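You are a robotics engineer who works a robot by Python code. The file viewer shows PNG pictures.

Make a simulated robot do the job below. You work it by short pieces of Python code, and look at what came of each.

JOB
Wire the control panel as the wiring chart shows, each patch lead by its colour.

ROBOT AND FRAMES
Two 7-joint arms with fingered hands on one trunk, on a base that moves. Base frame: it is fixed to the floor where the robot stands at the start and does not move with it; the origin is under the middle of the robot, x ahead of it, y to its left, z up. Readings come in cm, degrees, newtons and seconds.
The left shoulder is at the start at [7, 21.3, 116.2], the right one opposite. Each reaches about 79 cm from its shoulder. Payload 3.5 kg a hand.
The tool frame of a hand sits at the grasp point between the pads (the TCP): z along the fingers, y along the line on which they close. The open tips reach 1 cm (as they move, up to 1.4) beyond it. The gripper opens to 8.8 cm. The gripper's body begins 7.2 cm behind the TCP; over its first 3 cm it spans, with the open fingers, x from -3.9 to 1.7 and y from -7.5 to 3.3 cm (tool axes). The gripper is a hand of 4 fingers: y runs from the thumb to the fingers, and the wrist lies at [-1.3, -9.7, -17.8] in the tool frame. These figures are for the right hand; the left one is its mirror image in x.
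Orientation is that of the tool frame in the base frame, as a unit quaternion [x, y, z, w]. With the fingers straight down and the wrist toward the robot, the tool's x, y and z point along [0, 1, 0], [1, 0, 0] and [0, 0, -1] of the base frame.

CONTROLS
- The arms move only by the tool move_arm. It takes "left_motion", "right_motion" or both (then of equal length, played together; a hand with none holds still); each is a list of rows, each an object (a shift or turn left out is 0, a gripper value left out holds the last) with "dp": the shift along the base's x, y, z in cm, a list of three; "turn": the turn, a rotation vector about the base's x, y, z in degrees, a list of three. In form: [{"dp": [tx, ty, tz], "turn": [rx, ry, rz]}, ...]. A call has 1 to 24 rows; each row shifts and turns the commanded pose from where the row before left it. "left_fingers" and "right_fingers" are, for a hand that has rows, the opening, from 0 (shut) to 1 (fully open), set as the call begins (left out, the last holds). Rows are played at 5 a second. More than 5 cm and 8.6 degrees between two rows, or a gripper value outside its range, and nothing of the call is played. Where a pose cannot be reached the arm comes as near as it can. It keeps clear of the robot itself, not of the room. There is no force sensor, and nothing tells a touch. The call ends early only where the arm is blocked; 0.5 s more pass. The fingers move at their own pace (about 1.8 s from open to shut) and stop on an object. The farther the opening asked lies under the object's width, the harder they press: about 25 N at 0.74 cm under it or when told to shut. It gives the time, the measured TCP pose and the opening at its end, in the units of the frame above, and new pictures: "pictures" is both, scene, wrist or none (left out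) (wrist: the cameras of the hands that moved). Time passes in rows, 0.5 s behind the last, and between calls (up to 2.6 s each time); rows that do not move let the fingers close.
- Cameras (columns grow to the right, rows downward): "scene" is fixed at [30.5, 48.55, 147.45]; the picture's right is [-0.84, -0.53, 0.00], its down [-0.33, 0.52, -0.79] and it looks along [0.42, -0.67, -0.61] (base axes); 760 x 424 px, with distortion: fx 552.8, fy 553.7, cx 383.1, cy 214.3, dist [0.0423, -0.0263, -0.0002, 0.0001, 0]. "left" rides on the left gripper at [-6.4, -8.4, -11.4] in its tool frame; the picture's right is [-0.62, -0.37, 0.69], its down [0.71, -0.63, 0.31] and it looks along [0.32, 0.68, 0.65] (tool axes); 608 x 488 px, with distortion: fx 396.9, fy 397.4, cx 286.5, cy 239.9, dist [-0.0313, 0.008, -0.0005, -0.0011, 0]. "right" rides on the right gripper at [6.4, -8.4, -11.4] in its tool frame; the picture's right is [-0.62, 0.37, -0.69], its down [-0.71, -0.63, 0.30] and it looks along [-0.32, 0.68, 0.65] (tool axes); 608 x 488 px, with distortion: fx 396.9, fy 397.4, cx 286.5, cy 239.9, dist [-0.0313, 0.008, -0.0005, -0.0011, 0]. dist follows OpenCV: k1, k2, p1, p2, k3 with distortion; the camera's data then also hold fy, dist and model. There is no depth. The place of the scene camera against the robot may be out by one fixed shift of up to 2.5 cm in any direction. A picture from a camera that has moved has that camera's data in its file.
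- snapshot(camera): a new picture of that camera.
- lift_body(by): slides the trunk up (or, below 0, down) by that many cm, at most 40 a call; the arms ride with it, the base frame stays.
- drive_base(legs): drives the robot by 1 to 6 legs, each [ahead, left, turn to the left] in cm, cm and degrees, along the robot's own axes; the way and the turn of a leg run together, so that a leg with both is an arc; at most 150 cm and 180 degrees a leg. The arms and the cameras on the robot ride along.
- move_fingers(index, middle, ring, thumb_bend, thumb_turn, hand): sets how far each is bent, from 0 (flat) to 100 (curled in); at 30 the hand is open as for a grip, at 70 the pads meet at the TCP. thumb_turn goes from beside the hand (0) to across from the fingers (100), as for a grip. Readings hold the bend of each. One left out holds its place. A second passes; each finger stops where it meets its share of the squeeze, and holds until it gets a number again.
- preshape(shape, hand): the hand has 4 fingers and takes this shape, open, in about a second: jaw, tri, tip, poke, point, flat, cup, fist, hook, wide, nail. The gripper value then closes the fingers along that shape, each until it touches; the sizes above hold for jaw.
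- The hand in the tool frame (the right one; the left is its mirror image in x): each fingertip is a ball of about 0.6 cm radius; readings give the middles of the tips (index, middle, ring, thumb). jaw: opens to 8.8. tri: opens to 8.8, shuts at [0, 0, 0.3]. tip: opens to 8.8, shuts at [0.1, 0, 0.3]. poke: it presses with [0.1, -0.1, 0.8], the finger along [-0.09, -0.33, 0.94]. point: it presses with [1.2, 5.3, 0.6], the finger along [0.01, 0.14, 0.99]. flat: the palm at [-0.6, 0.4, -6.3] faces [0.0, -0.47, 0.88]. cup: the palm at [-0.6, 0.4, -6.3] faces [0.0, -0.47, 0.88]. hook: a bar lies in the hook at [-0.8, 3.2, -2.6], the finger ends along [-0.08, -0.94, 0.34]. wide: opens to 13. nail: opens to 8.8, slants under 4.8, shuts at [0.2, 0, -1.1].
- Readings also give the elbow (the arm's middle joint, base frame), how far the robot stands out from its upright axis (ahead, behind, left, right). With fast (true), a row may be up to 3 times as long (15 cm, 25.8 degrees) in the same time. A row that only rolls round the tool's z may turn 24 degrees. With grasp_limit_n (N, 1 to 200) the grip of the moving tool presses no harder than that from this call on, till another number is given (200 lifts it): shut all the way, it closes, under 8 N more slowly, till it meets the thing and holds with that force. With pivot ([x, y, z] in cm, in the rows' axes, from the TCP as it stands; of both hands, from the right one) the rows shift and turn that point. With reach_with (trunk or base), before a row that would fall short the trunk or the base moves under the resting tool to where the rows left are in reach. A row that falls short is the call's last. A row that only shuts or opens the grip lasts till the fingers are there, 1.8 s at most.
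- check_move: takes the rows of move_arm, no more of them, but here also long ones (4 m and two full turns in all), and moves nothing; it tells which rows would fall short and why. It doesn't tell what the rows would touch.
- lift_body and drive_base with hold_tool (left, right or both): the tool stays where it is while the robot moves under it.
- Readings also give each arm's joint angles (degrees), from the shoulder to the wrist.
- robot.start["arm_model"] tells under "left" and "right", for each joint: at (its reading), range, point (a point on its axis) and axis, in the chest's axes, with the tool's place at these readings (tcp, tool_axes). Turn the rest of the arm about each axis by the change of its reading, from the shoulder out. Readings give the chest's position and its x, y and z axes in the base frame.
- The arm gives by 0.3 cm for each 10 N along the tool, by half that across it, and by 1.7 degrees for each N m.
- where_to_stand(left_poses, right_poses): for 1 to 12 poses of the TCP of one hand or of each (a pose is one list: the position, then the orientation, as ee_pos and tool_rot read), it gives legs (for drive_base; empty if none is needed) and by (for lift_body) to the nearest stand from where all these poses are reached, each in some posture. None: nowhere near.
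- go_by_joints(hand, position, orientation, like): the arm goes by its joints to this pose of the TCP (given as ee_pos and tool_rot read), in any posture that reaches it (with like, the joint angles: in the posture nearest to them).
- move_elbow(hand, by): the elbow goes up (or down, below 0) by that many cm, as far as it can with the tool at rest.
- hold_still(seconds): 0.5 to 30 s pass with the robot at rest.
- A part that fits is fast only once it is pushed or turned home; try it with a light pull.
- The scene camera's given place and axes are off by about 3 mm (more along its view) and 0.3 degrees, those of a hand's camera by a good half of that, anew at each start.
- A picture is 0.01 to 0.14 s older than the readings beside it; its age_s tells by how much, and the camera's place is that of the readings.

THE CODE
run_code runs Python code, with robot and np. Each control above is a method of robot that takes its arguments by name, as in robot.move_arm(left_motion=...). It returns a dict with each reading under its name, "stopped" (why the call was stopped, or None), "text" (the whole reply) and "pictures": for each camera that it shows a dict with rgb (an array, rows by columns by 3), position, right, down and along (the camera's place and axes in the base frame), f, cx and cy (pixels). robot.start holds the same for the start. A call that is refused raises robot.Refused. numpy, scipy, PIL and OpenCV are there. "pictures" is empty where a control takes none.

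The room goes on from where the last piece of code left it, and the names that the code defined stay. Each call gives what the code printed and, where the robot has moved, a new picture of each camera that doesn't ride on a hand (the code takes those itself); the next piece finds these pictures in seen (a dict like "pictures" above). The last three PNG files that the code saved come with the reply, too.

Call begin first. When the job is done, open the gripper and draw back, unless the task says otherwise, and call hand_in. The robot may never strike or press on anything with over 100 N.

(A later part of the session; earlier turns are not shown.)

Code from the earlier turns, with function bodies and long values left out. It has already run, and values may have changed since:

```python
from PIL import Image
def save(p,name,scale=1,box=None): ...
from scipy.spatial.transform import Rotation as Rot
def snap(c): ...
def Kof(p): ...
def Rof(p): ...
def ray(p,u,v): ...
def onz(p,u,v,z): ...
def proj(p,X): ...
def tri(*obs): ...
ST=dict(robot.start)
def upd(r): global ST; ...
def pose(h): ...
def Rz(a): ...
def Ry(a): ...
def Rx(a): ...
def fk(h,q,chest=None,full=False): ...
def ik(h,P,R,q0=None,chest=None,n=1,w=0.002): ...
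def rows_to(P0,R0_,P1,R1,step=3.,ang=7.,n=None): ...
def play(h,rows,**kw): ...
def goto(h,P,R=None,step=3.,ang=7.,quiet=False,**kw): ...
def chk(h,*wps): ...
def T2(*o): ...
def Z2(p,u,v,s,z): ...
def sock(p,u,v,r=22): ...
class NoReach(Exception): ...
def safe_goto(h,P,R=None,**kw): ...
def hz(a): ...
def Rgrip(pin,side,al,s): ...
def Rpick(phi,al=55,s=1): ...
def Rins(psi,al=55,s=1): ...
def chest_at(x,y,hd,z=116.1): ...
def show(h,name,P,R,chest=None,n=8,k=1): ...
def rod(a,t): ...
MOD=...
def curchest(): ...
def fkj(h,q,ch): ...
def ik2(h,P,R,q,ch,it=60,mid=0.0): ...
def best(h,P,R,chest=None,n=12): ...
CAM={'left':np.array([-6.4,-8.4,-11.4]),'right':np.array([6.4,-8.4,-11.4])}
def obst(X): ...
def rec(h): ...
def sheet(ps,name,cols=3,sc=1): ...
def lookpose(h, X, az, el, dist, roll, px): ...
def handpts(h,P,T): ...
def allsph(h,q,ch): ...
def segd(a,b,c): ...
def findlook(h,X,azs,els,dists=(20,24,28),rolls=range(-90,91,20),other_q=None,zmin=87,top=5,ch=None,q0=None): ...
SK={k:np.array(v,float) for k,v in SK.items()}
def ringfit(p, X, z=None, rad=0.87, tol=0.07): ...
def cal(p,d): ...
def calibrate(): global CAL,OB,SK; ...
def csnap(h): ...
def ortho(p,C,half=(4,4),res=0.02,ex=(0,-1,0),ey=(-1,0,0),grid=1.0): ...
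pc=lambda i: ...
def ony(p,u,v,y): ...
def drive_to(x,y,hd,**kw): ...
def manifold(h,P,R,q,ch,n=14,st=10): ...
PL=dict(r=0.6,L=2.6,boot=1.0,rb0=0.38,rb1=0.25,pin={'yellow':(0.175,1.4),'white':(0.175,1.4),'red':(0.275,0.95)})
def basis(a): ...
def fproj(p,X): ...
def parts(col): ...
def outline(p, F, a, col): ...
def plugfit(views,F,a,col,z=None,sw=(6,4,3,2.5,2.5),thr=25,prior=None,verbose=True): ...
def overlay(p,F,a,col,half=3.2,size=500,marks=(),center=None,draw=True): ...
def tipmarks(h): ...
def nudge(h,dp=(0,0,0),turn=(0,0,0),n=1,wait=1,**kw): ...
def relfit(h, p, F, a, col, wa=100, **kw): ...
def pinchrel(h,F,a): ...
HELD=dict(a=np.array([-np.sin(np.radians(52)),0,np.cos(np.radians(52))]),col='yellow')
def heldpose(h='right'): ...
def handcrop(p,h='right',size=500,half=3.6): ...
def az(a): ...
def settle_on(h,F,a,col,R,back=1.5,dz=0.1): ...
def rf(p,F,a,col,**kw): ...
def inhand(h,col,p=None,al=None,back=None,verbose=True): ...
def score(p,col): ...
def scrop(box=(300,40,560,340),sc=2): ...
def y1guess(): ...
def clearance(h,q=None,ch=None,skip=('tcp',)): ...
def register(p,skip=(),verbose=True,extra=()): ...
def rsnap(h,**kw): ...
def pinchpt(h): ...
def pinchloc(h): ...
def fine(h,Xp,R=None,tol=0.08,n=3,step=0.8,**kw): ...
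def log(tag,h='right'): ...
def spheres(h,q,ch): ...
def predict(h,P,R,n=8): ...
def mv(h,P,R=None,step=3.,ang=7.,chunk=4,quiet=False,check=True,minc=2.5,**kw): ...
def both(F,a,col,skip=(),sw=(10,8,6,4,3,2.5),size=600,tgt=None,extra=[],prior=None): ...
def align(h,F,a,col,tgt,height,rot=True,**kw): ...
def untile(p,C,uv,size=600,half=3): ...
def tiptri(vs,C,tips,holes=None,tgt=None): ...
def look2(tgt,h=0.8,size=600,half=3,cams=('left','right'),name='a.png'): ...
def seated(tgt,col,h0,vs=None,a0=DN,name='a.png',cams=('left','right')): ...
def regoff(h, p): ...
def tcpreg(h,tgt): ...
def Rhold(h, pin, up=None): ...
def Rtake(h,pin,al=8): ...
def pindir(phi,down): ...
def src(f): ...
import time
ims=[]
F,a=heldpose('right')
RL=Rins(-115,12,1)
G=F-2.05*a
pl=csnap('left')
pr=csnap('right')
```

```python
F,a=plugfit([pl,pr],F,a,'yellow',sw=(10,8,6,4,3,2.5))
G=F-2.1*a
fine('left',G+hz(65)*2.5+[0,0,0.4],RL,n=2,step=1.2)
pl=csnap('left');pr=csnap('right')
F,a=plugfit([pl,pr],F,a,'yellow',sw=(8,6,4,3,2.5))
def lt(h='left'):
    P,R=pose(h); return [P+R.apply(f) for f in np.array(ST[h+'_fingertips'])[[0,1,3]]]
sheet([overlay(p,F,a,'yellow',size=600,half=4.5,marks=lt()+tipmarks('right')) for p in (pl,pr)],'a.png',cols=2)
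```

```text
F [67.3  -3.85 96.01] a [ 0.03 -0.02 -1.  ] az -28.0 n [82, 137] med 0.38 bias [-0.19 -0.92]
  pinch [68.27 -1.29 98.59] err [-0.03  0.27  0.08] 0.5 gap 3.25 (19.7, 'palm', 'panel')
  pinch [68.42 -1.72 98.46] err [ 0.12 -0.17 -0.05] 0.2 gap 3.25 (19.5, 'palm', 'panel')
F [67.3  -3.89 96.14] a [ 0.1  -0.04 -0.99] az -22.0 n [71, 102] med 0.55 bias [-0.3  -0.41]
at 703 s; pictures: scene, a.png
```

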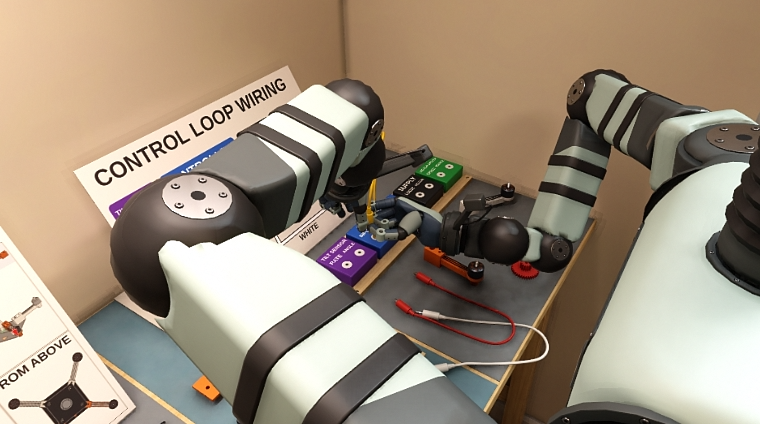

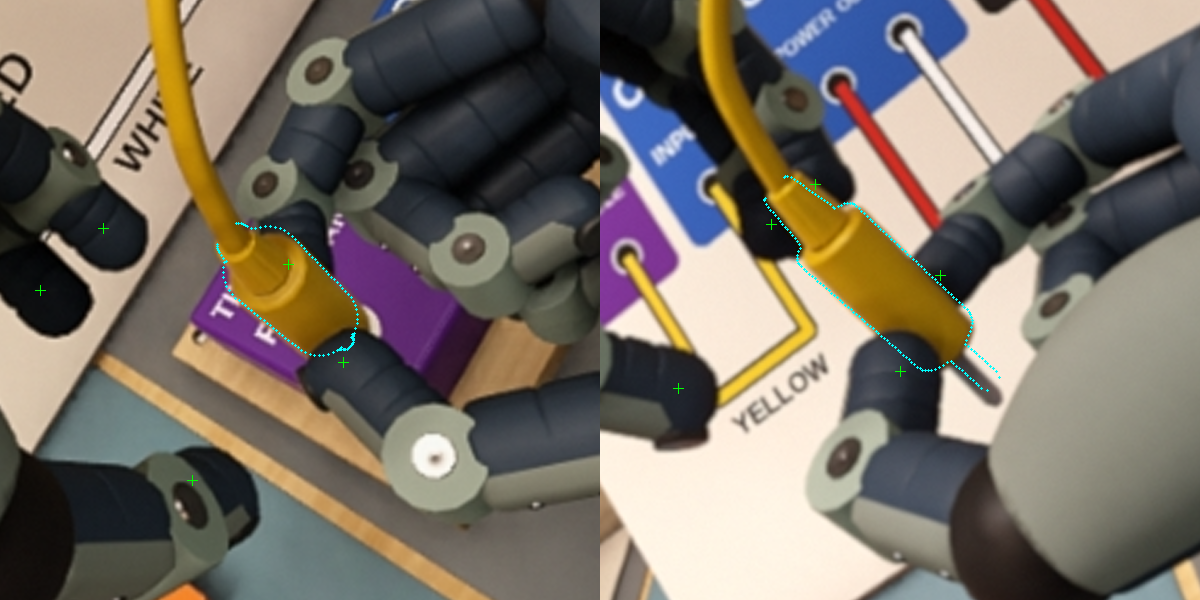

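```python
F=np.array([67.3,-3.87,96.05]);a=np.array([0.03,-0.02,-1.]);a/=np.linalg.norm(a)
G=F-2.15*a
fine('left',G,RL,n=2,step=0.6)
pl=csnap('left');pr=csnap('right')
F1,a1=plugfit([pl],F,a,'yellow',sw=(8,6,4,3,2.5),prior=lambda Fn,an:np.r_[30*(an-a),10*(Fn-F)])
F2,a2=plugfit([pr],F,a,'yellow',sw=(8,6,4,3,2.5),prior=lambda Fn,an:np.r_[30*(an-a),10*(Fn-F)])
P,R=pose('left')
for FF,aa in ((F1,a1),(F2,a2)): print('plug@2.1 in left tool rel pinch',R.inv().apply(FF-2.1*aa-pinchpt('left')))
sheet([overlay(p,FF,aa,'yellow',size=600,half=4,marks=lt()+tipmarks('right')) for p,FF,aa in ((pl,F1,a1),(pr,F2,a2))],'a.png',cols=2)
Image.fromarray(scrop((320,150,440,270),6)).save('s.png')
```

```text
pinch [66.97 -3.8  98.18] err [-0.27  0.03 -0.02] 0.3 gap 3.25 (19.1, 'palm', 'panel')
  pinch [67.27 -3.76 98.33] err [0.03 0.07 0.13] 0.2 gap 3.25 (19.1, 'palm', 'panel')
F [67.26 -3.89 96.  ] a [ 0.06 -0.01 -1.  ] az -13.3 n [85] med 0.30 bias [-0.22]
F [67.35 -3.87 96.07] a [ 0.07 -0.01 -1.  ] az -10.6 n [134] med 0.36 bias [-0.63]
plug@2.1 in left tool rel pinch [-0.1  -0.07  0.26]
plug@2.1 in left tool rel pinch [-0.06 -0.02  0.18]
at 705 s; pictures: scene, a.png, s.png
```

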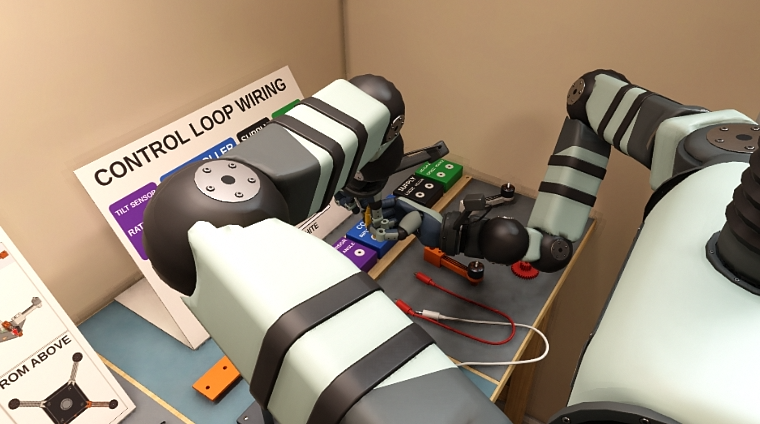

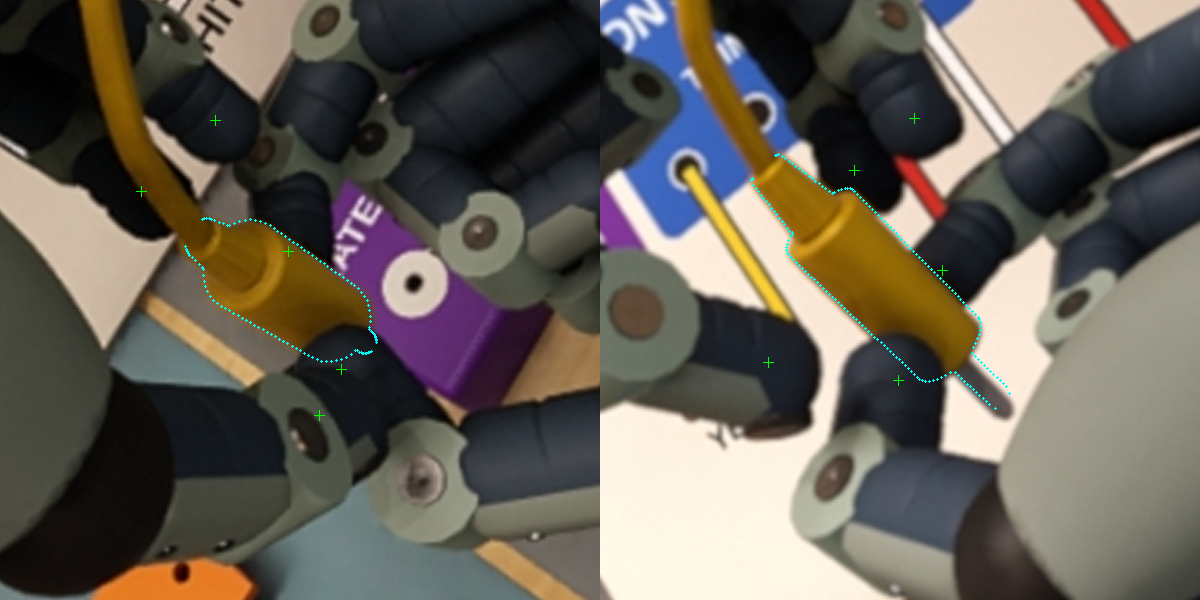

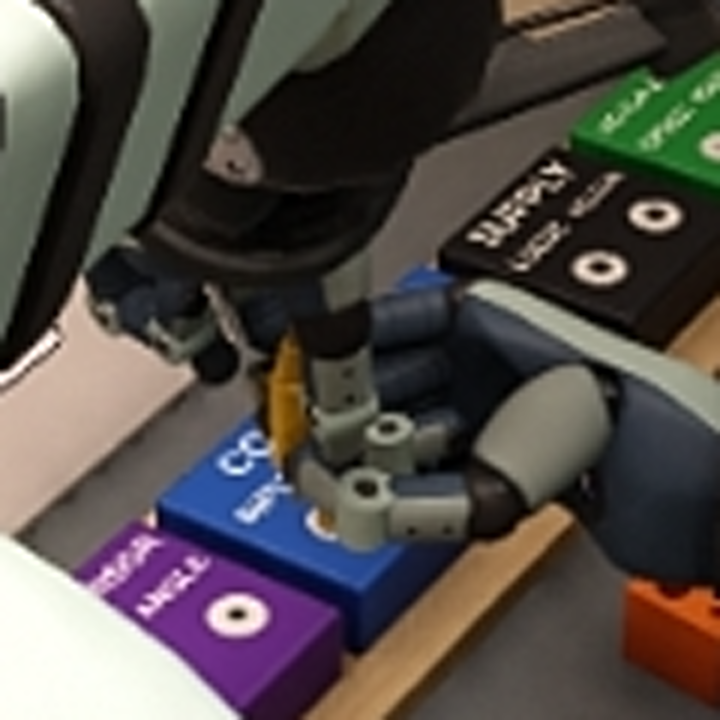

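```python
P,R=pose('left')
nudge('left',R.apply([-0.07,-0.04,0.3]),n=1,wait=1)
play('left',[{}]*6,fingers=0.0,grasp_limit_n=5)
print(ST['left_finger_gap'],ST['left_fingertips'],ST['right_finger_gap'])
pl=csnap('left');pr=csnap('right')
F1,a1=plugfit([pl],F,a,'yellow',sw=(8,6,4,3,2.5),prior=lambda Fn,an:np.r_[10*(an-a),10*(Fn-F)])
F2,a2=plugfit([pr],F,a,'yellow',sw=(8,6,4,3,2.5),prior=lambda Fn,an:np.r_[10*(an-a),10*(Fn-F)])
sheet([overlay(p,FF,aa,'yellow',size=600,half=4,marks=lt()+tipmarks('right')) for p,FF,aa in ((pl,F1,a1),(pr,F2,a2))],'a.png',cols=2)
```

```text
0.47 [[-0.77, 0.78, 0.39], [0.61, 0.62, 0.37], [2.08, -0.44, -5.13], [-0.06, -1.15, 0.18]] 0.56
F [67.06 -3.85 96.  ] a [ 0.06 -0.01 -1.  ] az -7.2 n [71] med 0.40 bias [0.44]
F [67.33 -3.82 96.02] a [-0.01 -0.01 -1.  ] az -126.3 n [113] med 0.47 bias [-0.07]
at 709 s; pictures: scene, a.png
```

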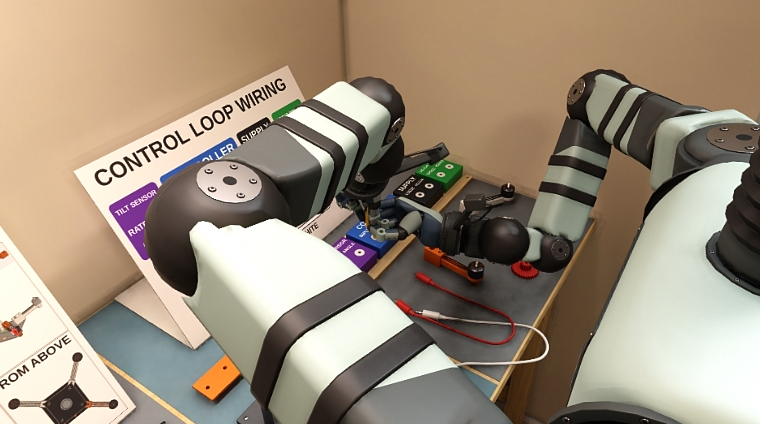

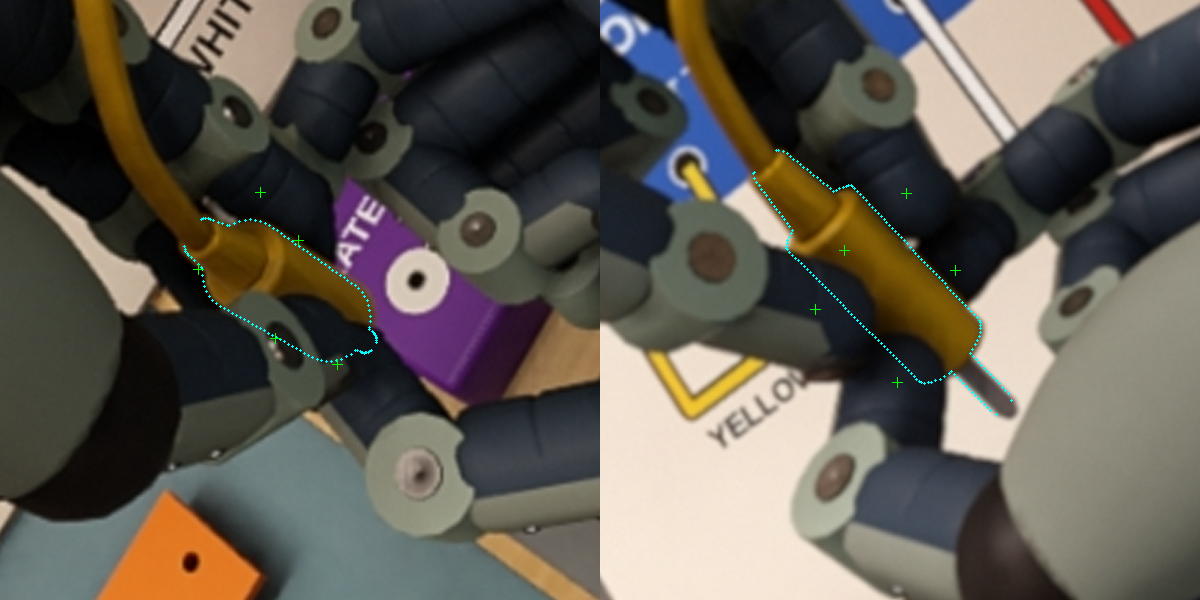

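```python
ims=[]
play('right',[{}]*5,fingers=0.3); log('open','left'); ims.append(handcrop(csnap('right'),'right',size=400))
nudge('right',-hz(55)*1.5+[0,0,-0.3],n=3,wait=0)
nudge('right',-hz(55)*3.0+[0,0,0.3],n=3,wait=1)
log('back','left'); ims.append(handcrop(csnap('right'),'right',size=400))
ims.append(inhand('left','yellow',al=12,back=2.0))
sheet(ims,'a.png',cols=3)
print(clearance('right'),ST['right_joint angles'])
```

```text
open 711.4 0.47 [-0.77, 0.78, 0.39] [0.61, 0.62, 0.37] [-0.07, -1.23, 0.27] [68.0, 70.0, 99.0, 65.0, 100.0]
back 713.3 0.47 [-0.77, 0.78, 0.39] [0.61, 0.62, 0.37] [-0.07, -1.23, 0.27] [68.0, 70.0, 99.0, 65.0, 100.0]
in hand: alpha 11 yaw -0 back 2.02 off 0.18 gap 0.47
[(4.5, 'body', 'wall'), (5.0, 'elbow', 'wall')] [77.1, 67.7, 34.9, 127.7, -73.7, 16.3, -41.1]
at 713 s; pictures: scene, a.png
```

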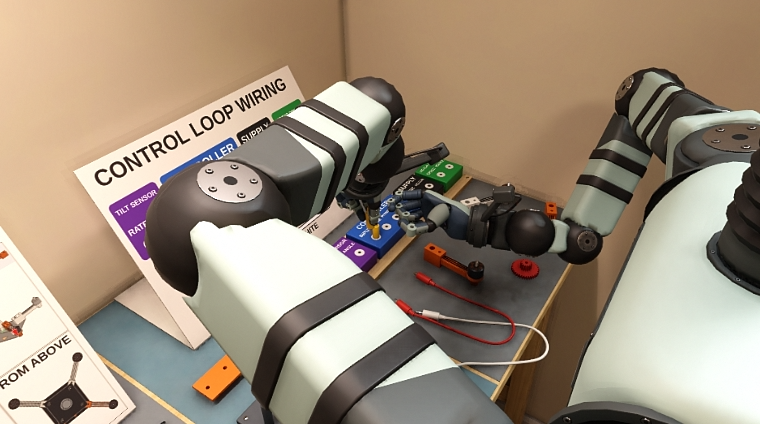

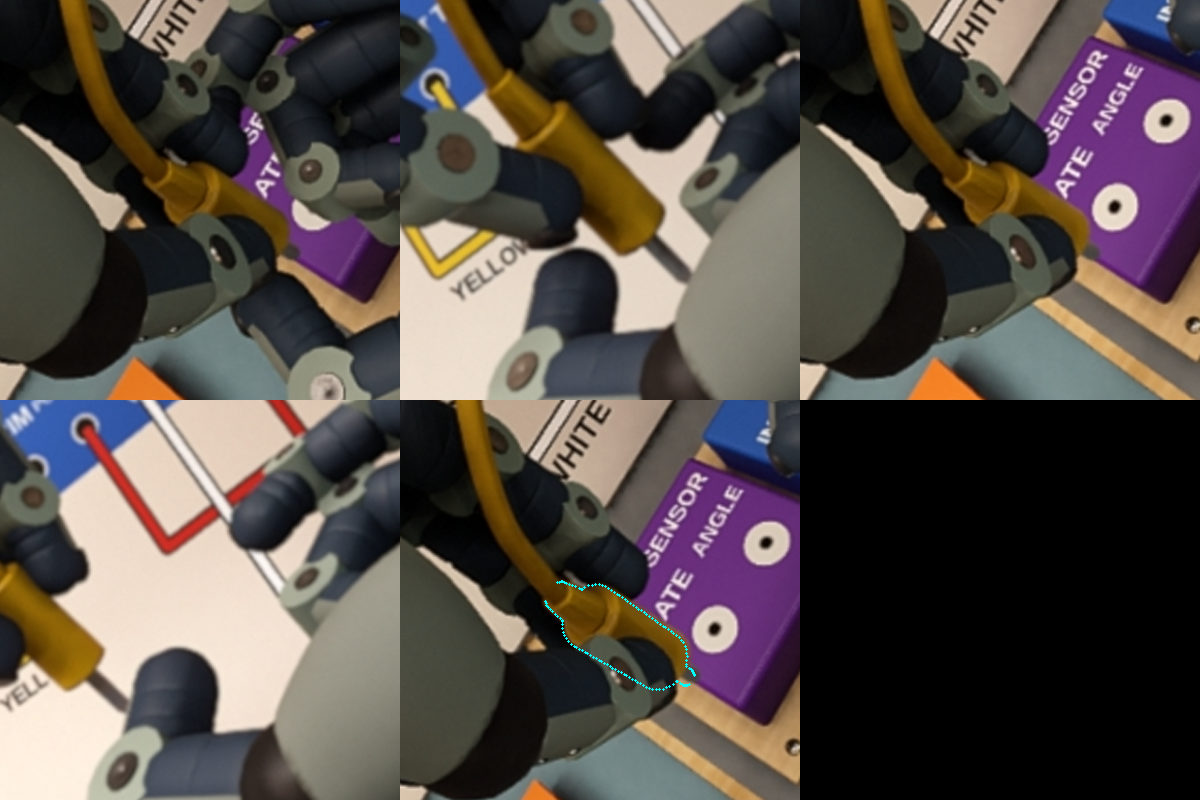

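```python
ch=chest_at(22,9,0)
ql=best('left',SK['angle']+[0,0,2.5],Rins(-110,11,1),ch)[0][1]
res=findlook('right',SK['angle']+[0,0,1.5],azs=(20,35,50),els=(25,33),dists=(20,23),rolls=range(-90,1,15),other_q=ql,ch=ch,top=8)
for r in res[:8]:
    P,R=r[2],r[3]; print(P.round(1),'z',R.apply([0,0,1]).round(2),'x',R.apply([1,0,0]).round(2),clearance('right',r[4],ch))
print(pose('right'))
```

```text
27 {'az': 50, 'el': 33, 'dist': 20, 'roll': -60, 'px': (130, 170), 'm': 44} [ 76. -17.  90.] [ 120.   58.   20.  100.  -14.  -15. -103.]
28 {'az': 50, 'el': 25, 'dist': 20, 'roll': -90, 'px': (250, 110), 'm': 36} [ 75. -18.  89.] [ 125.   55.   15.  108.  -10.   -0. -128.]
[ 75.7 -17.2  90. ] z [ 0.35  0.17 -0.92] x [-0.8   0.57 -0.2 ] [(2.5, 'elbow', 'wall'), (5.9, 'fore', 'wall')]
[ 75.4 -18.4  88.5] z [ 0.55 -0.12 -0.83] x [-0.78  0.27 -0.56] [(3.4, 'elbow', 'wall'), (7.7, 'fore', 'wall')]
(array([65.56, -6.88, 96.36]), Rotation.from_matrix(array([[ 0.01,  0.82,  0.57],
                            [-0.  , -0.57,  0.82],
                            [ 1.  , -0.  , -0.  ]])))
at 713 s; pictures: none, as the robot has not moved
```

```python
def colsph(s,z0=85,z1=101,r=1.5): return [(np.r_[SK[s][:2],z],r) for z in np.arange(z0,z1,2)]
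def findlook2(h,X,azs,els,dists,rolls,other_q=None,zmin=86.5,top=6,ch=None,q0=None,extra=[],pxs=None,mmin=8):
    ch=ch or curchest(); o='right' if h=='left' else 'left'; X=np.array(X,float)
    osp=allsph(o,other_q if other_q is not None else ST[o+'_joint angles'],ch)+list(extra); rg=MOD[h]['rg']; res=[]
    OC=np.array([c for c,r in osp]);OR=np.array([r for c,r in osp])
    q0=np.array(q0 if q0 is not None else ST[h+'_joint angles'])
    pxs=pxs or ([(450,170),(480,280),(330,110),(480,90)] if h=='left' else [(130,170),(110,280),(250,110),(110,90)])
    dist_=lambda sp:min((np.linalg.norm(OC-c,axis=1)-OR-r).min() for c,r in sp)
    for az_ in azs:
      for el in els:
        for dist in dists:
          for roll in rolls:
            for px in pxs:
                P,R=lookpose(h,X,az_,el,dist,roll,px); T=R.as_matrix()
                hp=handpts(h,P,T)+[(P+T@CAM[h],2.2),(P+T@np.array([0,-9.7,-17.8]),5)]
                if min(c[2]-r for c,r in hp)<zmin: continue
                if min(min(obst(c).values())-r for c,r in hp)<2.5: continue
                if dist_(hp)<2: continue
                e,q,pts=ik2(h,P,R,q0,ch,it=24,mid=15)
                if e>0.1: continue
                m=min((q-rg[:,0]).min(),(rg[:,1]-q).min())
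                if m<mmin: continue
                sp=allsph(h,q,ch);cl=clearance(h,q,ch)[0][0]
                if min(c[2]-r for c,r in sp)<zmin or cl<3: continue
                if dist_(sp)<2: continue
                res.append((dist*2+0.3*el-min(m,25)-min(cl,6)+0.05*np.abs(q-q0).sum(),dict(az=az_,el=el,dist=dist,roll=roll,px=px,m=round(m),cl=cl),P,R,q))
    res.sort(key=lambda x:x[0])
    for r in res[:top]: print(round(r[0]),r[1],r[2].round(0),r[4].round(0))
    return res
t0=time.time()
res=findlook2('right',SK['angle']+[0,0,1.5],azs=(0,15,30,45),els=(22,30,38),dists=(20,24,28),rolls=range(-90,61,15),other_q=ql,ch=ch,top=12,extra=colsph('input'))
print(time.time()-t0)
```

```text
3.594620943069458
at 713 s; pictures: none, as the robot has not moved
```

```python
for b in [(24,12,0),(22,13,-10),(20,14,-15),(18,9,-10),(24,15,-12),(16,12,-20)]:
    ch=chest_at(*b); print(b)
    rr=best('left',SK['angle']+[0,0,2.5],Rins(-110,11,1),ch,n=5)
    if not rr: print('none'); continue
    print(' left margin %.0f'%rr[0][0],rr[0][1].round(0))
    res=findlook2('right',SK['angle']+[0,0,1.5],azs=(0,15,30,45),els=(22,30,38),dists=(20,24,28),rolls=range(-90,61,15),other_q=rr[0][1],ch=ch,top=4,extra=colsph('input'),zmin=86)
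```

```text
(24, 12, 0)
 left margin 6 [ 91. -17.  72.  65.  48.  21. -26.]
(22, 13, -10)
 left margin 16 [ 95.  -7.  67.  72.  47.  20. -18.]
31 {'az': 0, 'el': 22, 'dist': 20, 'roll': -45, 'px': (130, 170), 'm': 19, 'cl': 3.4} [ 67. -16.  87.] [  90.   58.   36.  125.  -48.   50. -106.]
32 {'az': 45, 'el': 38, 'dist': 20, 'roll': -45, 'px': (110, 90), 'm': 51, 'cl': 6.7} [ 75. -21.  88.] [116.  46.  26.  93.  -3.  -9. -81.]
35 {'az': 45, 'el': 22, 'dist': 24, 'roll': -15, 'px': (110, 280), 'm': 37, 'cl': 3.1} [ 71. -20.  89.] [ 83.  58.  43.  78. -47. -30. -58.]
35 {'az': 45, 'el': 22, 'dist': 24, 'roll': -30, 'px': (110, 280), 'm': 37, 'cl': 3.2} [ 71. -19.  90.] [ 88.  57.  39.  79. -47. -33. -71.]
(20, 14, -15)
 left margin 20 [ 96.  -3.  65.  71.  46.  19. -17.]
25 {'az': 0, 'el': 22, 'dist': 20, 'roll': -45, 'px': (130, 170), 'm': 27, 'cl': 5.2} [ 67. -16.  87.] [ 95.  48.  35. 117. -36.  49. -90.]
26 {'az': 30, 'el': 22, 'dist': 20, 'roll': -60, 'px': (110, 90), 'm': 45, 'cl': 5.7} [ 72. -21.  89.] [107.  46.  27.  99. -26.  13. -95.]
26 {'az': 15, 'el': 22, 'dist': 20, 'roll': -60, 'px': (110, 90), 'm': 31, 'cl': 4.9} [ 69. -20.  89.] [106.  49.  31. 113. -23.  37. -96.]
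28 {'az': 0, 'el': 22, 'dist': 20, 'roll': -60, 'px': (110, 90), 'm': 22, 'cl': 5.9} [ 67. -19.  89.] [102.  46.  35. 122. -20.  63. -89.]
(18, 9, -10)
 left margin 22 [ 95.  -1.  64.  72.  42.  17. -23.]
32 {'az': 45, 'el': 38, 'dist': 20, 'roll': -45, 'px': (110, 90), 'm': 58, 'cl': 6.2} [ 75. -21.  88.] [112.  35.  28.  86.  -5.  -7. -74.]
34 {'az': 0, 'el': 30, 'dist': 20, 'roll': -45, 'px': (110, 90), 'm': 23, 'cl': 4.0} [ 66. -18.  87.] [103.  43.  51. 121.  37.  59. -30.]
40 {'az': 30, 'el': 30, 'dist': 24, 'roll': -60, 'px': (250, 110), 'm': 39, 'cl': 3.0} [ 67. -20.  88.] [118.  45.  30. 105.   6.   3. -84.]
41 {'az': 15, 'el': 38, 'dist': 24, 'roll': -60, 'px': (250, 110), 'm': 32, 'cl': 4.5} [ 65. -18.  89.] [120.  42.  40. 112.  29.  13. -61.]
(24, 15, -12)
 left margin 15 [ 95.  -8.  67.  73.  50.  22. -13.]
27 {'az': 30, 'el': 22, 'dist': 20, 'roll': -60, 'px': (110, 90), 'm': 35, 'cl': 4.1} [ 72. -21.  89.] [ 110.   62.   26.  109.  -23.   12. -105.]
30 {'az': 15, 'el': 22, 'dist': 20, 'roll': -60, 'px': (110, 90), 'm': 22, 'cl': 3.5} [ 69. -20.  89.] [ 105.   65.   30.  122.  -26.   36. -109.]
30 {'az': 15, 'el': 22, 'dist': 24, 'roll': 0, 'px': (110, 280), 'm': 29, 'cl': 3.3} [ 66. -17.  88.] [ 73.  70.  43. 114. -55.  12. -72.]
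31 {'az': 0, 'el': 22, 'dist': 20, 'roll': -45, 'px': (130, 170), 'm': 18, 'cl': 4.2} [ 67. -16.  87.] [  90.   61.   35.  126.  -47.   46. -107.]
(16, 12, -20)
 left margin 30 [ 97.   7.  60.  74.  42.  17. -18.]
26 {'az': 0, 'el': 22, 'dist': 20, 'roll': -45, 'px': (130, 170), 'm': 38, 'cl': 6.2} [ 67. -16.  87.] [ 95.  34.  42. 106. -20.  49. -73.]
26 {'az': 30, 'el': 22, 'dist': 20, 'roll': -60, 'px': (110, 90), 'm': 53, 'cl': 7.2} [ 72. -21.  89.] [102.  30.  31.  87. -24.  12. -85.]
26 {'az': 15, 'el': 22, 'dist': 20, 'roll': -60, 'px': (110, 90), 'm': 43, 'cl': 6.4} [ 69. -20.  89.] [103.  33.  36. 101. -15.  36. -83.]
27 {'az': 0, 'el': 22, 'dist': 20, 'roll': -60, 'px': (110, 90), 'm': 34, 'cl': 6.4} [ 67. -19.  89.] [ 97.  34.  49. 110.   3.  60. -72.]
at 713 s; pictures: none, as the robot has not moved
```

```python
for b in [(16.5,14,-0.4),(16.5,14,-9),(16.5,13.5,-18)]:
    r=drive_to(*b,hold_tool='both'); print(r.get('stopped'),pose('left')[0],pose('right')[0],ST['right_elbow'],ST['right_joint angles'],ST['left_finger_gap'],ST['stands out'])
    if clearance('right')[0][0]<3: break
im=inhand('left','yellow')
sheet([im,csnap('right')],'a.png',cols=2)
```

```text
base [16.47, 13.78, -0.3] [(18.7, 'palm', 'panel'), (22.0, 'upper', 'scenecam')] [(4.8, 'body', 'wall'), (5.6, 'elbow', 'wall')]
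None [67.25 -3.71 98.07] [65.49 -6.94 96.35] [37.4, -33.24, 110.96] [80.1, 64.8, 36.7, 122.0, -69.7, 19.6, -34.4] 0.47 [55.5, 26.5, 26.8, 55.1]
base [16.54, 14.24, -8.7] [(18.7, 'palm', 'panel'), (22.5, 'palm', 'table')] [(5.9, 'elbow', 'wall'), (7.9, 'j5', 'table')]
None [67.26 -3.53 98.22] [65.5  -6.75 96.33] [35.22, -33.14, 110.89] [81.5, 53.1, 39.9, 116.4, -64.6, 22.5, -29.2] 0.47 [57.0, 26.5, 27.8, 51.7]
base [16.79, 13.12, -18.4] [(18.5, 'palm', 'panel'), (22.4, 'palm', 'table')] [(6.0, 'elbow', 'wall'), (7.9, 'j5', 'table')]
None [67.27 -3.79 98.12] [65.47 -6.97 96.23] [33.68, -33.33, 110.58] [82.3, 39.9, 43.6, 109.7, -58.6, 24.6, -23.1] 0.59 [57.5, 26.5, 35.1, 46.4]
in hand: alpha 11 yaw -3 back 1.80 off 0.02 gap 0.59
at 719 s; pictures: scene, a.png
```

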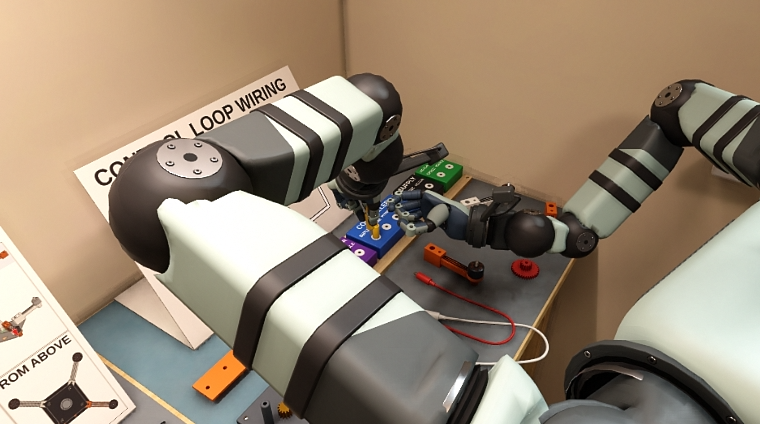

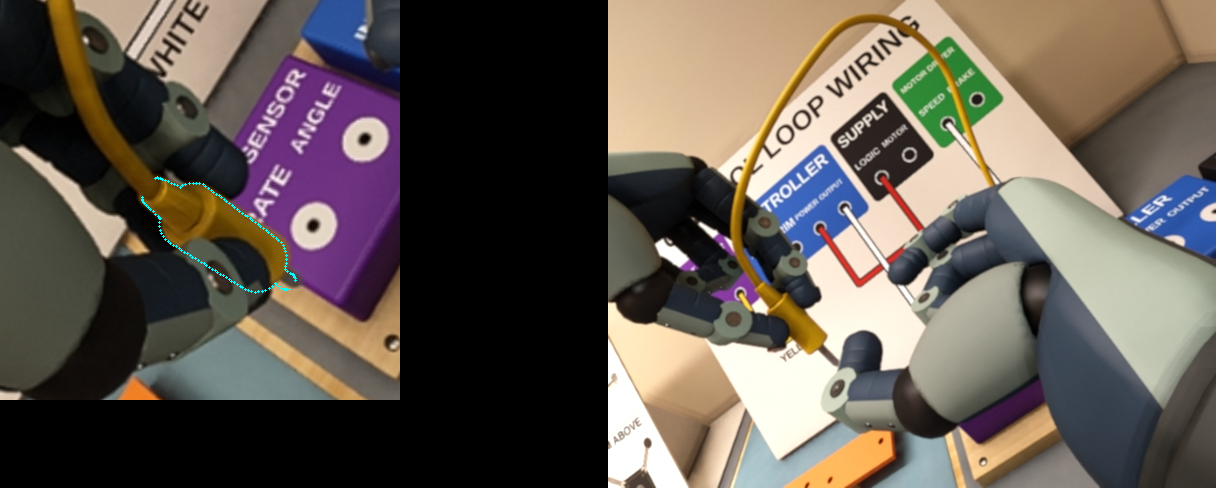

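```python
ql=best('left',SK['angle']+[0,0,2.2],Rins(-110,11,1))[0][1]
res=findlook2('right',SK['angle']+[0,0,1.5],azs=(0,8,15),els=(22,26),dists=(20,22),rolls=range(-65,-30,10),other_q=ql,top=5,extra=colsph('input'),zmin=86.3)
_,info,P,R,q=res[0]
P0,R0=pose('right')
from scipy.spatial.transform import Slerp
def slerp(R0,R1,t): return Rot.from_rotvec((R1*R0.inv()).as_rotvec()*t)*R0
try:
    mv('right',[64.5,-15,95],slerp(R0,R,0.5),step=2.5,ang=6)
    mv('right',P+[-1,0,3],R,step=2.5,ang=6)
    mv('right',P,R,step=1.5,ang=6)
except NoReach as e: print('NR',e)
sheet([csnap('left'),csnap('right')],'w.png',cols=2)
```

```text
24 {'az': 15, 'el': 22, 'dist': 20, 'roll': -55, 'px': (110, 90), 'm': 41, 'cl': 7.9} [ 69. -20.  88.] [108.  33.  26. 103. -20.  36. -75.]
24 {'az': 8, 'el': 22, 'dist': 20, 'roll': -55, 'px': (110, 90), 'm': 35, 'cl': 8.1} [ 68. -19.  88.] [108.  33.  29. 109. -14.  47. -70.]
24 {'az': 15, 'el': 22, 'dist': 20, 'roll': -65, 'px': (110, 90), 'm': 39, 'cl': 8.7} [ 69. -20.  89.] [111.  31.  24. 105. -22.  38. -83.]
24 {'az': 0, 'el': 22, 'dist': 20, 'roll': -55, 'px': (110, 90), 'm': 31, 'cl': 8.5} [ 66. -19.  88.] [106.  32.  36. 113.   0.  59. -59.]
24 {'az': 8, 'el': 22, 'dist': 20, 'roll': -65, 'px': (110, 90), 'm': 34, 'cl': 8.9} [ 68. -19.  89.] [111.  30.  27. 110. -15.  49. -78.]
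right [ 64.61 -14.86  95.11] err [0.11 0.14 0.11] 0.2 q [110.  48.  27. 116. -33.  23. -47.] elb [ 29. -36. 121.] gap 2.68 [(3.5, 'elbow', 'wall'), (8.6, 'fore', 'wall')]
right [ 67.68 -20.13  90.75] err [-0.21 -0.1  -0.11] 0.3 q [117.  32.  21. 110. -19.  37. -72.] elb [ 35. -31. 125.] gap 2.68 [(8.2, 'elbow', 'wall'), (11.3, 'palm', 'panel')]
right [ 68.97 -19.86  87.96] err [0.08 0.17 0.1 ] 0.3 q [110.  31.  23. 104. -22.  37. -73.] elb [ 36. -30. 122.] gap 2.68 [(8.4, 'palm', 'panel'), (8.5, 'elbow', 'wall')]
at 728 s; pictures: scene, w.png
```

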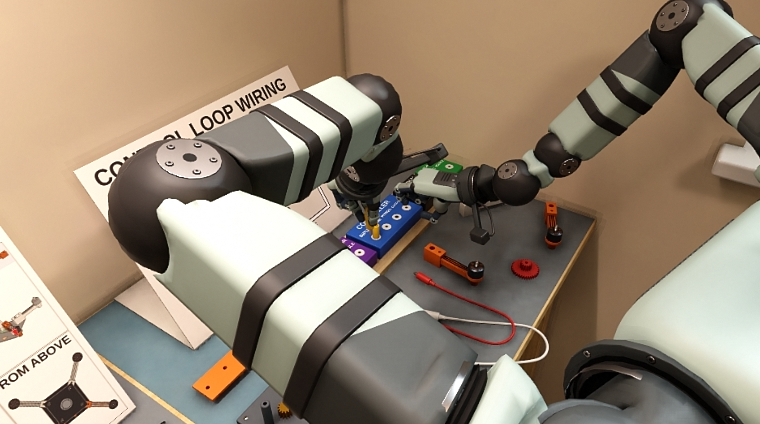

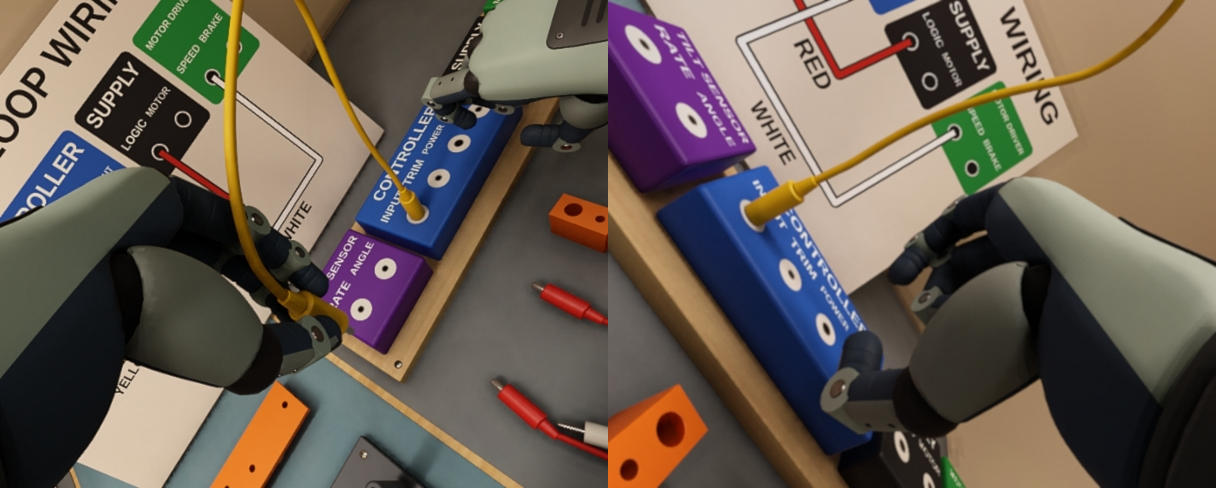

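```python
def hover(h,tgt,R,height,via=None,step=2,ang=5):
    col=HELD['col']; tipl=HELD['F']+HELD['a']*PL['pin'][col][1]
    P=SK[tgt]+[0,0,height]-R.apply(tipl)
    mv(h,P,R,step=step,ang=ang)
RL=Rins(-112,11,1)
hover('left','angle',RL,6); hover('left','angle',RL,2,step=1)
F,a=heldpose('left')
F,a,vs=both(F,a,'yellow',skip=('angle','input'),tgt='angle')
```

```text
left [73.69 -9.53 93.26] err [ 0.01  0.02 -0.07] 0.4 q [102.   6.  72.  73.  52.  14. -23.] elb [ 58.  22. 121.] gap 0.6 [(13.5, 'palm', 'panel'), (15.1, 'palm', 'chart')]
left [73.71 -9.41 89.32] err [ 0.03  0.14 -0.01] 0.3 q [ 98.   6.  70.  72.  48.  16. -24.] elb [ 58.  22. 119.] gap 0.59 [(9.6, 'palm', 'panel'), (13.0, 'palm', 'chart')]
reg 3 [-0.19  0.01  0.02  0.04 -0.    0.2 ] rms 0.03
reg 4 [-0.07 -0.02  0.02 -0.   -0.01 -0.01] rms 0.04
F [73.54 -9.54 87.19] a [-0.1  -0.02 -0.99] az -168.7 n [80, 120] med 0.38 bias [-0.58 -0.56]
tip [73.41 -9.56 85.85] rel [ 0.13 -0.11  1.95] tilt 5.7
at 733 s; pictures: scene, a.png
```

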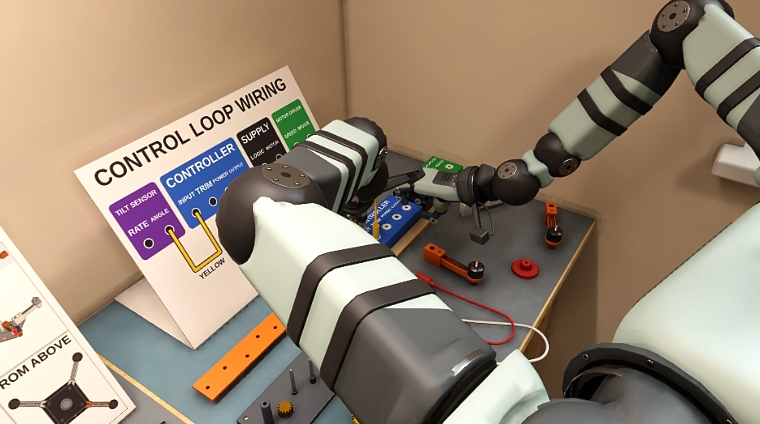

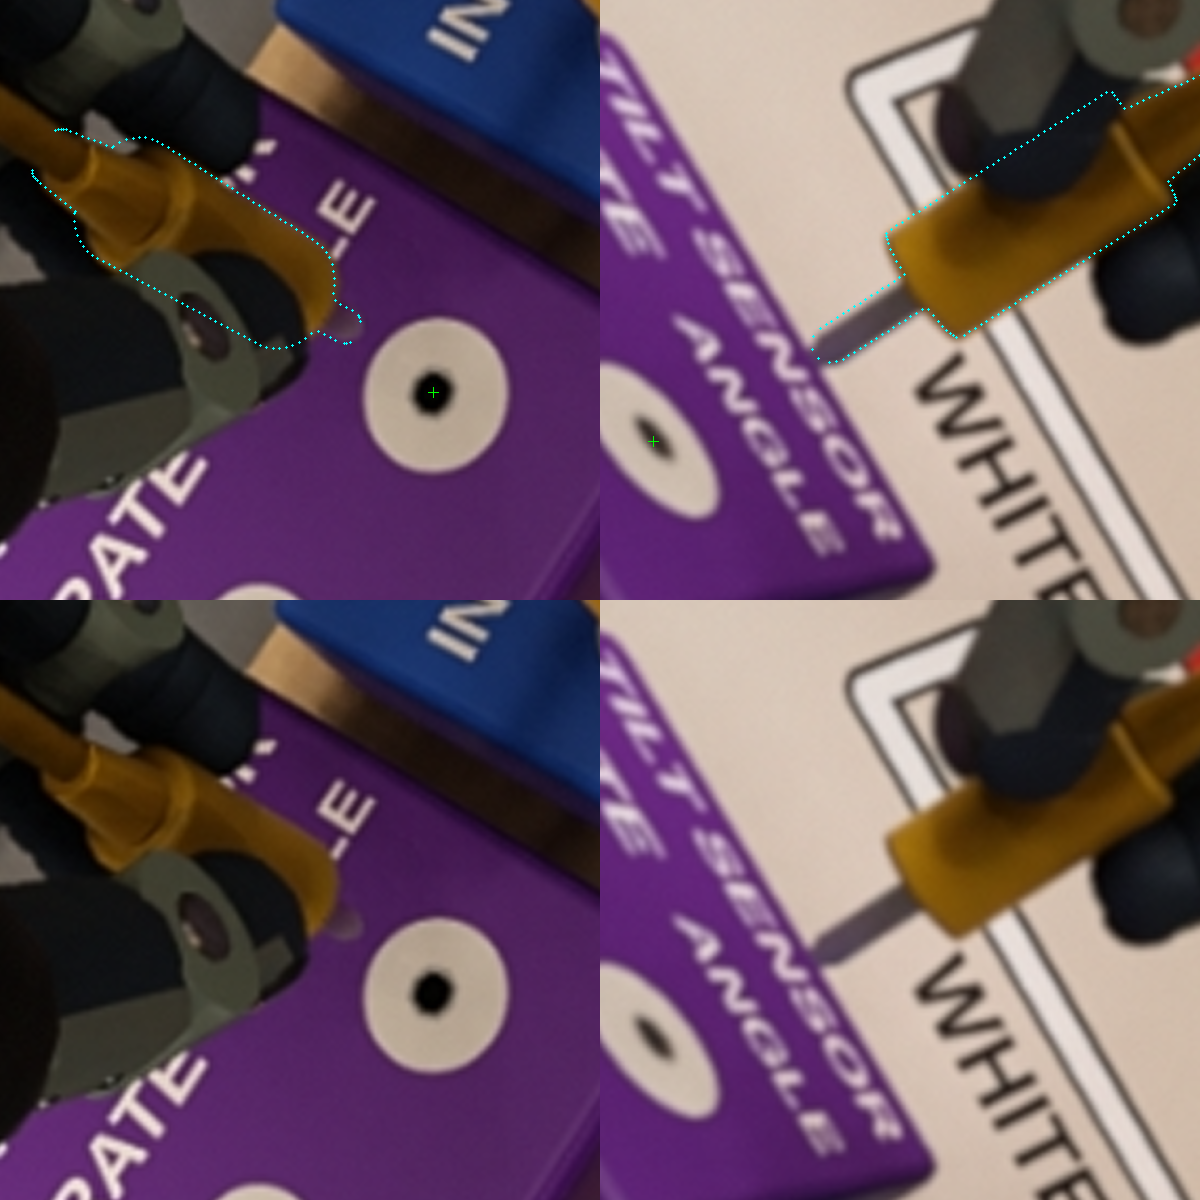

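```python
F,a=align('left',F,a,'yellow','angle',0.5)
F,a,vs=both(F,a,'yellow',skip=('angle','input'),tgt='angle')
vs,C,ims=look2('angle')
```

```text
reg 3 [-0.15 -0.04  0.13  0.07 -0.    0.26] rms 0.06
reg 4 [-0.07 -0.01  0.01 -0.01 -0.01  0.  ] rms 0.06
F [73.1  -9.72 85.69] a [-0.01 -0.06 -1.  ] az -99.2 n [82, 118] med 0.34 bias [-0.71 -0.81]
tip [73.09 -9.79 84.34] rel [-0.19 -0.33  0.44] tilt 3.3
at 734 s; pictures: scene, a.png
```

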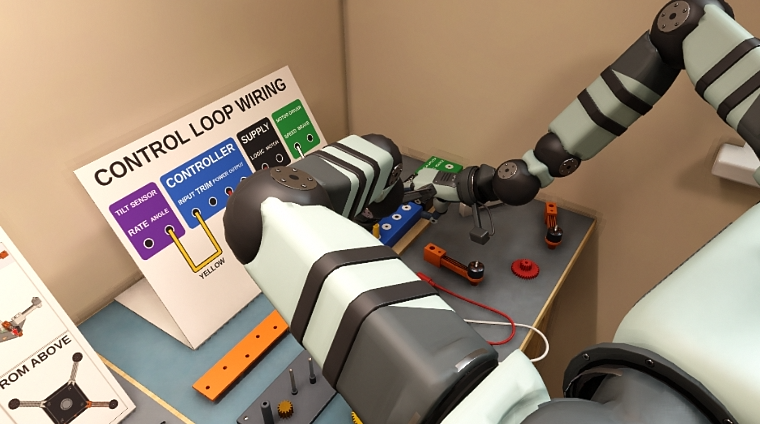

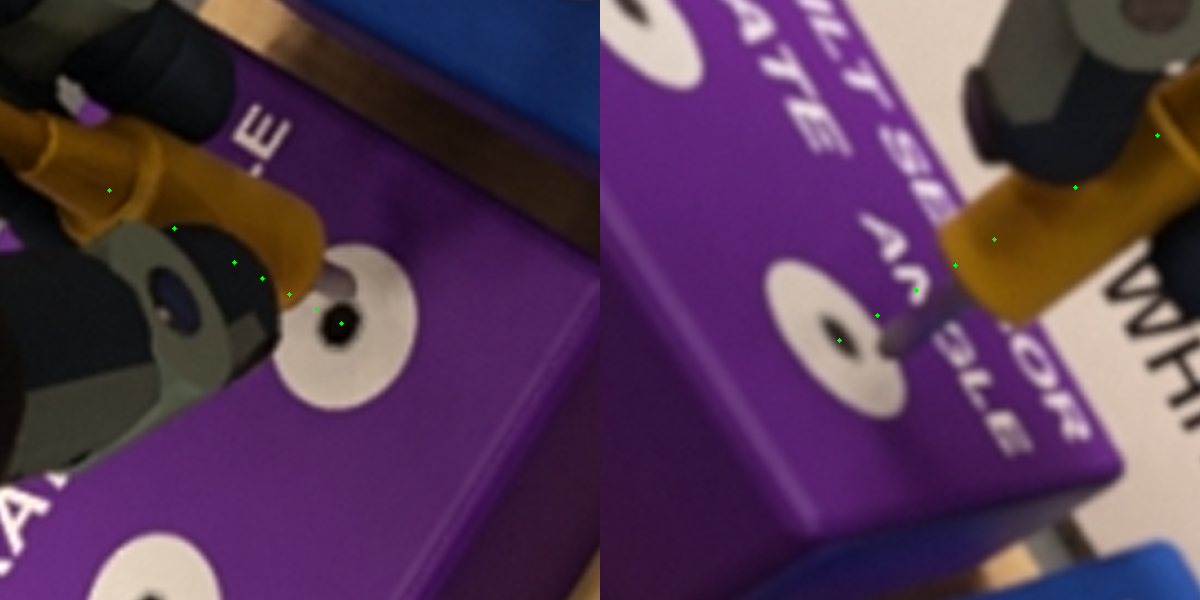

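```python
d=tiptri(vs,C,[(337,282),(297,341)],tgt='angle')
F,a=align('left',F,a,'yellow','angle',0.45)
F,a,vs=both(F,a,'yellow',skip=('angle','input'),tgt='angle')
vs,C,ims=look2('angle')
```

```text
ball centre rel [-0.12 -0.34  0.59] [0.01 0.01]
reg 3 [-0.07  0.01  0.04  0.06  0.01  0.24] rms 0.07
reg 3 [-0.06  0.01  0.01 -0.03 -0.01  0.03] rms 0.02
F [73.32 -9.37 85.75] a [ 0.01  0.   -1.  ] az 1.9 n [84, 116] med 0.40 bias [-0.79 -0.83]
tip [73.33 -9.37 84.4 ] rel [0.05 0.09 0.5 ] tilt 0.5
at 735 s; pictures: scene, a.png
```

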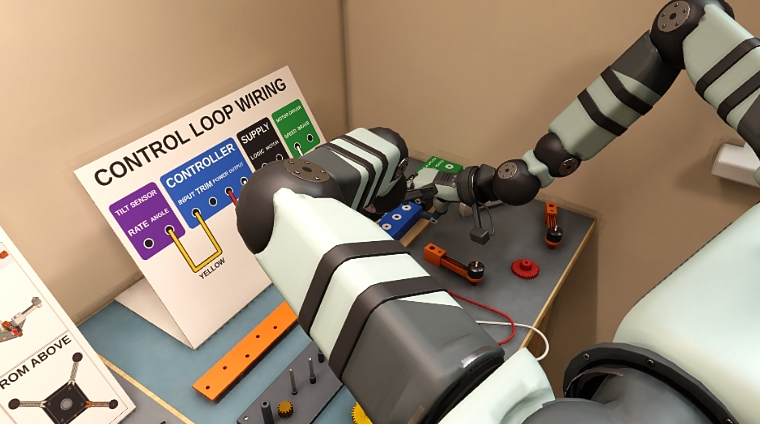

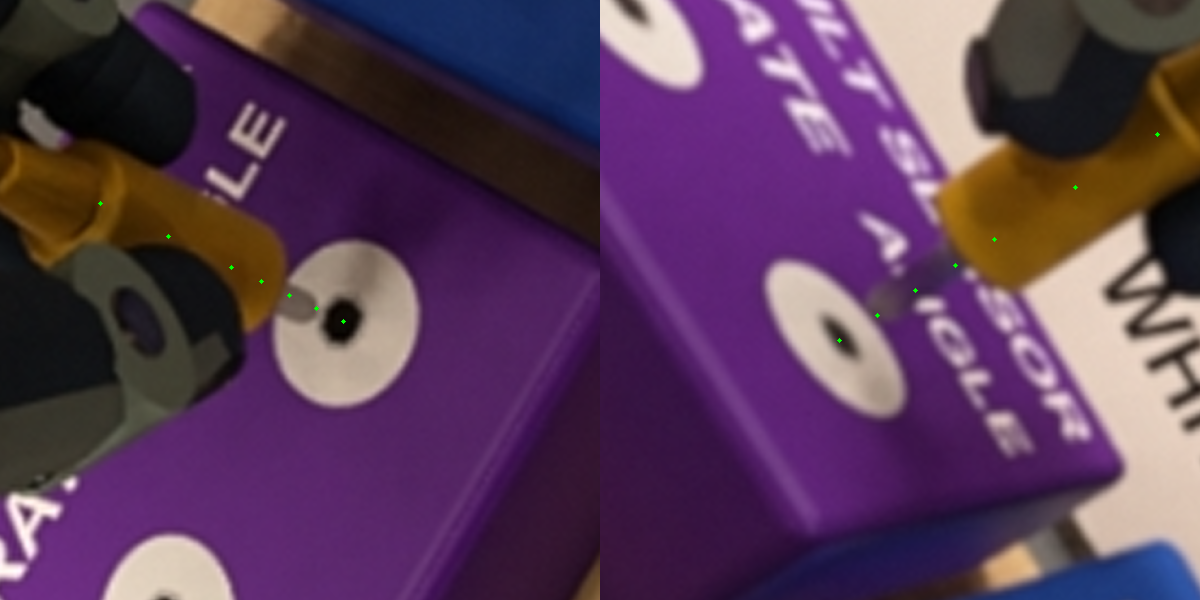

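```python
d=tiptri(vs,C,[(303,306),(284,304)],tgt='angle')
nudge('left',[-d[0],-d[1],-0.35],n=2,wait=2)
vs,C,ims=look2('angle')
```

```text
ball centre rel [0.08 0.06 0.59] [0.01 0.01]
at 736 s; pictures: scene, a.png
```

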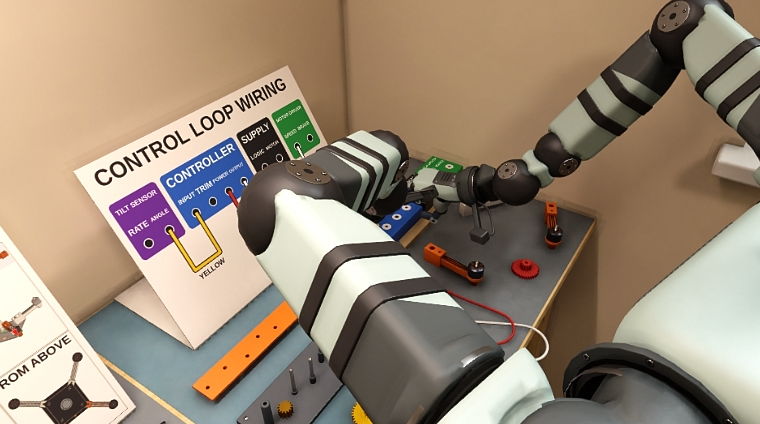

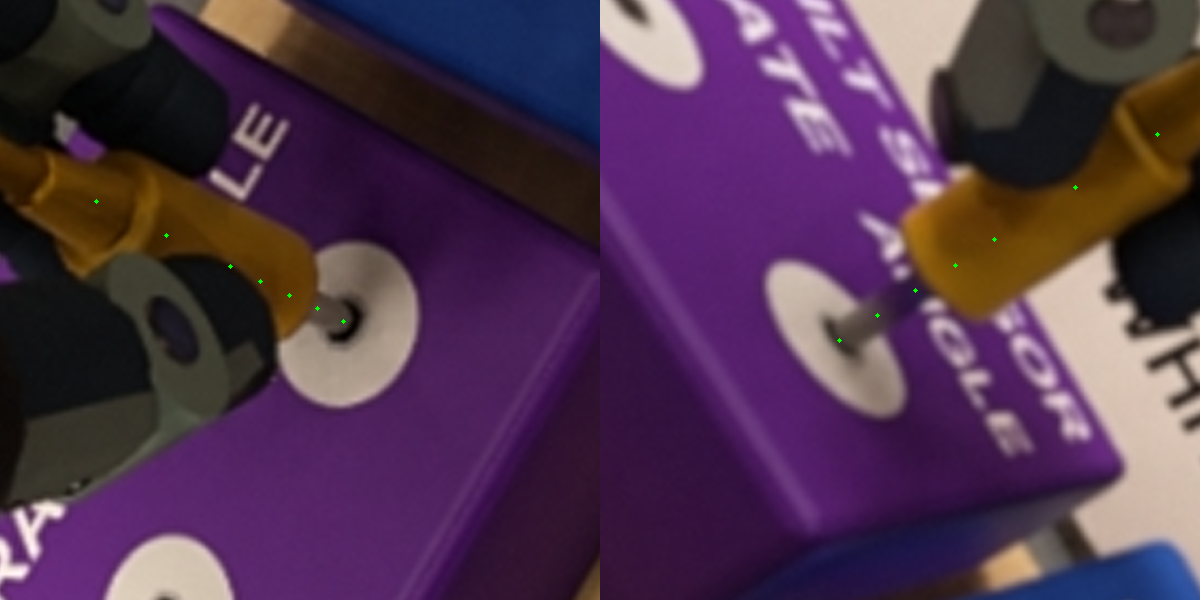

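```python
nudge('left',[0,0,-0.4],n=2,wait=2)
F,a=seated('angle','yellow',0.95,name=None)
l=(F-1.6*a-SK['angle'])[:2]
nudge('left',[-0.7*l[0],-0.7*l[1],-0.45],n=2,wait=2)
F,a=seated('angle','yellow',0.55); print(ST['left_finger_gap'],ST['left_fingertips'])
```

```text
face above socket 1.13 lean at 1.6 cm [-0.05  0.13] tilt 2.2
face above socket 0.98 lean at 1.6 cm [-0.03 -0.02] tilt 0.9
0.65 [[-0.75, 0.66, 0.23], [0.77, 0.49, 0.33], [2.21, -0.57, -5.33], [0.01, -1.04, 0.23]]
at 738 s; pictures: scene, a.png
```

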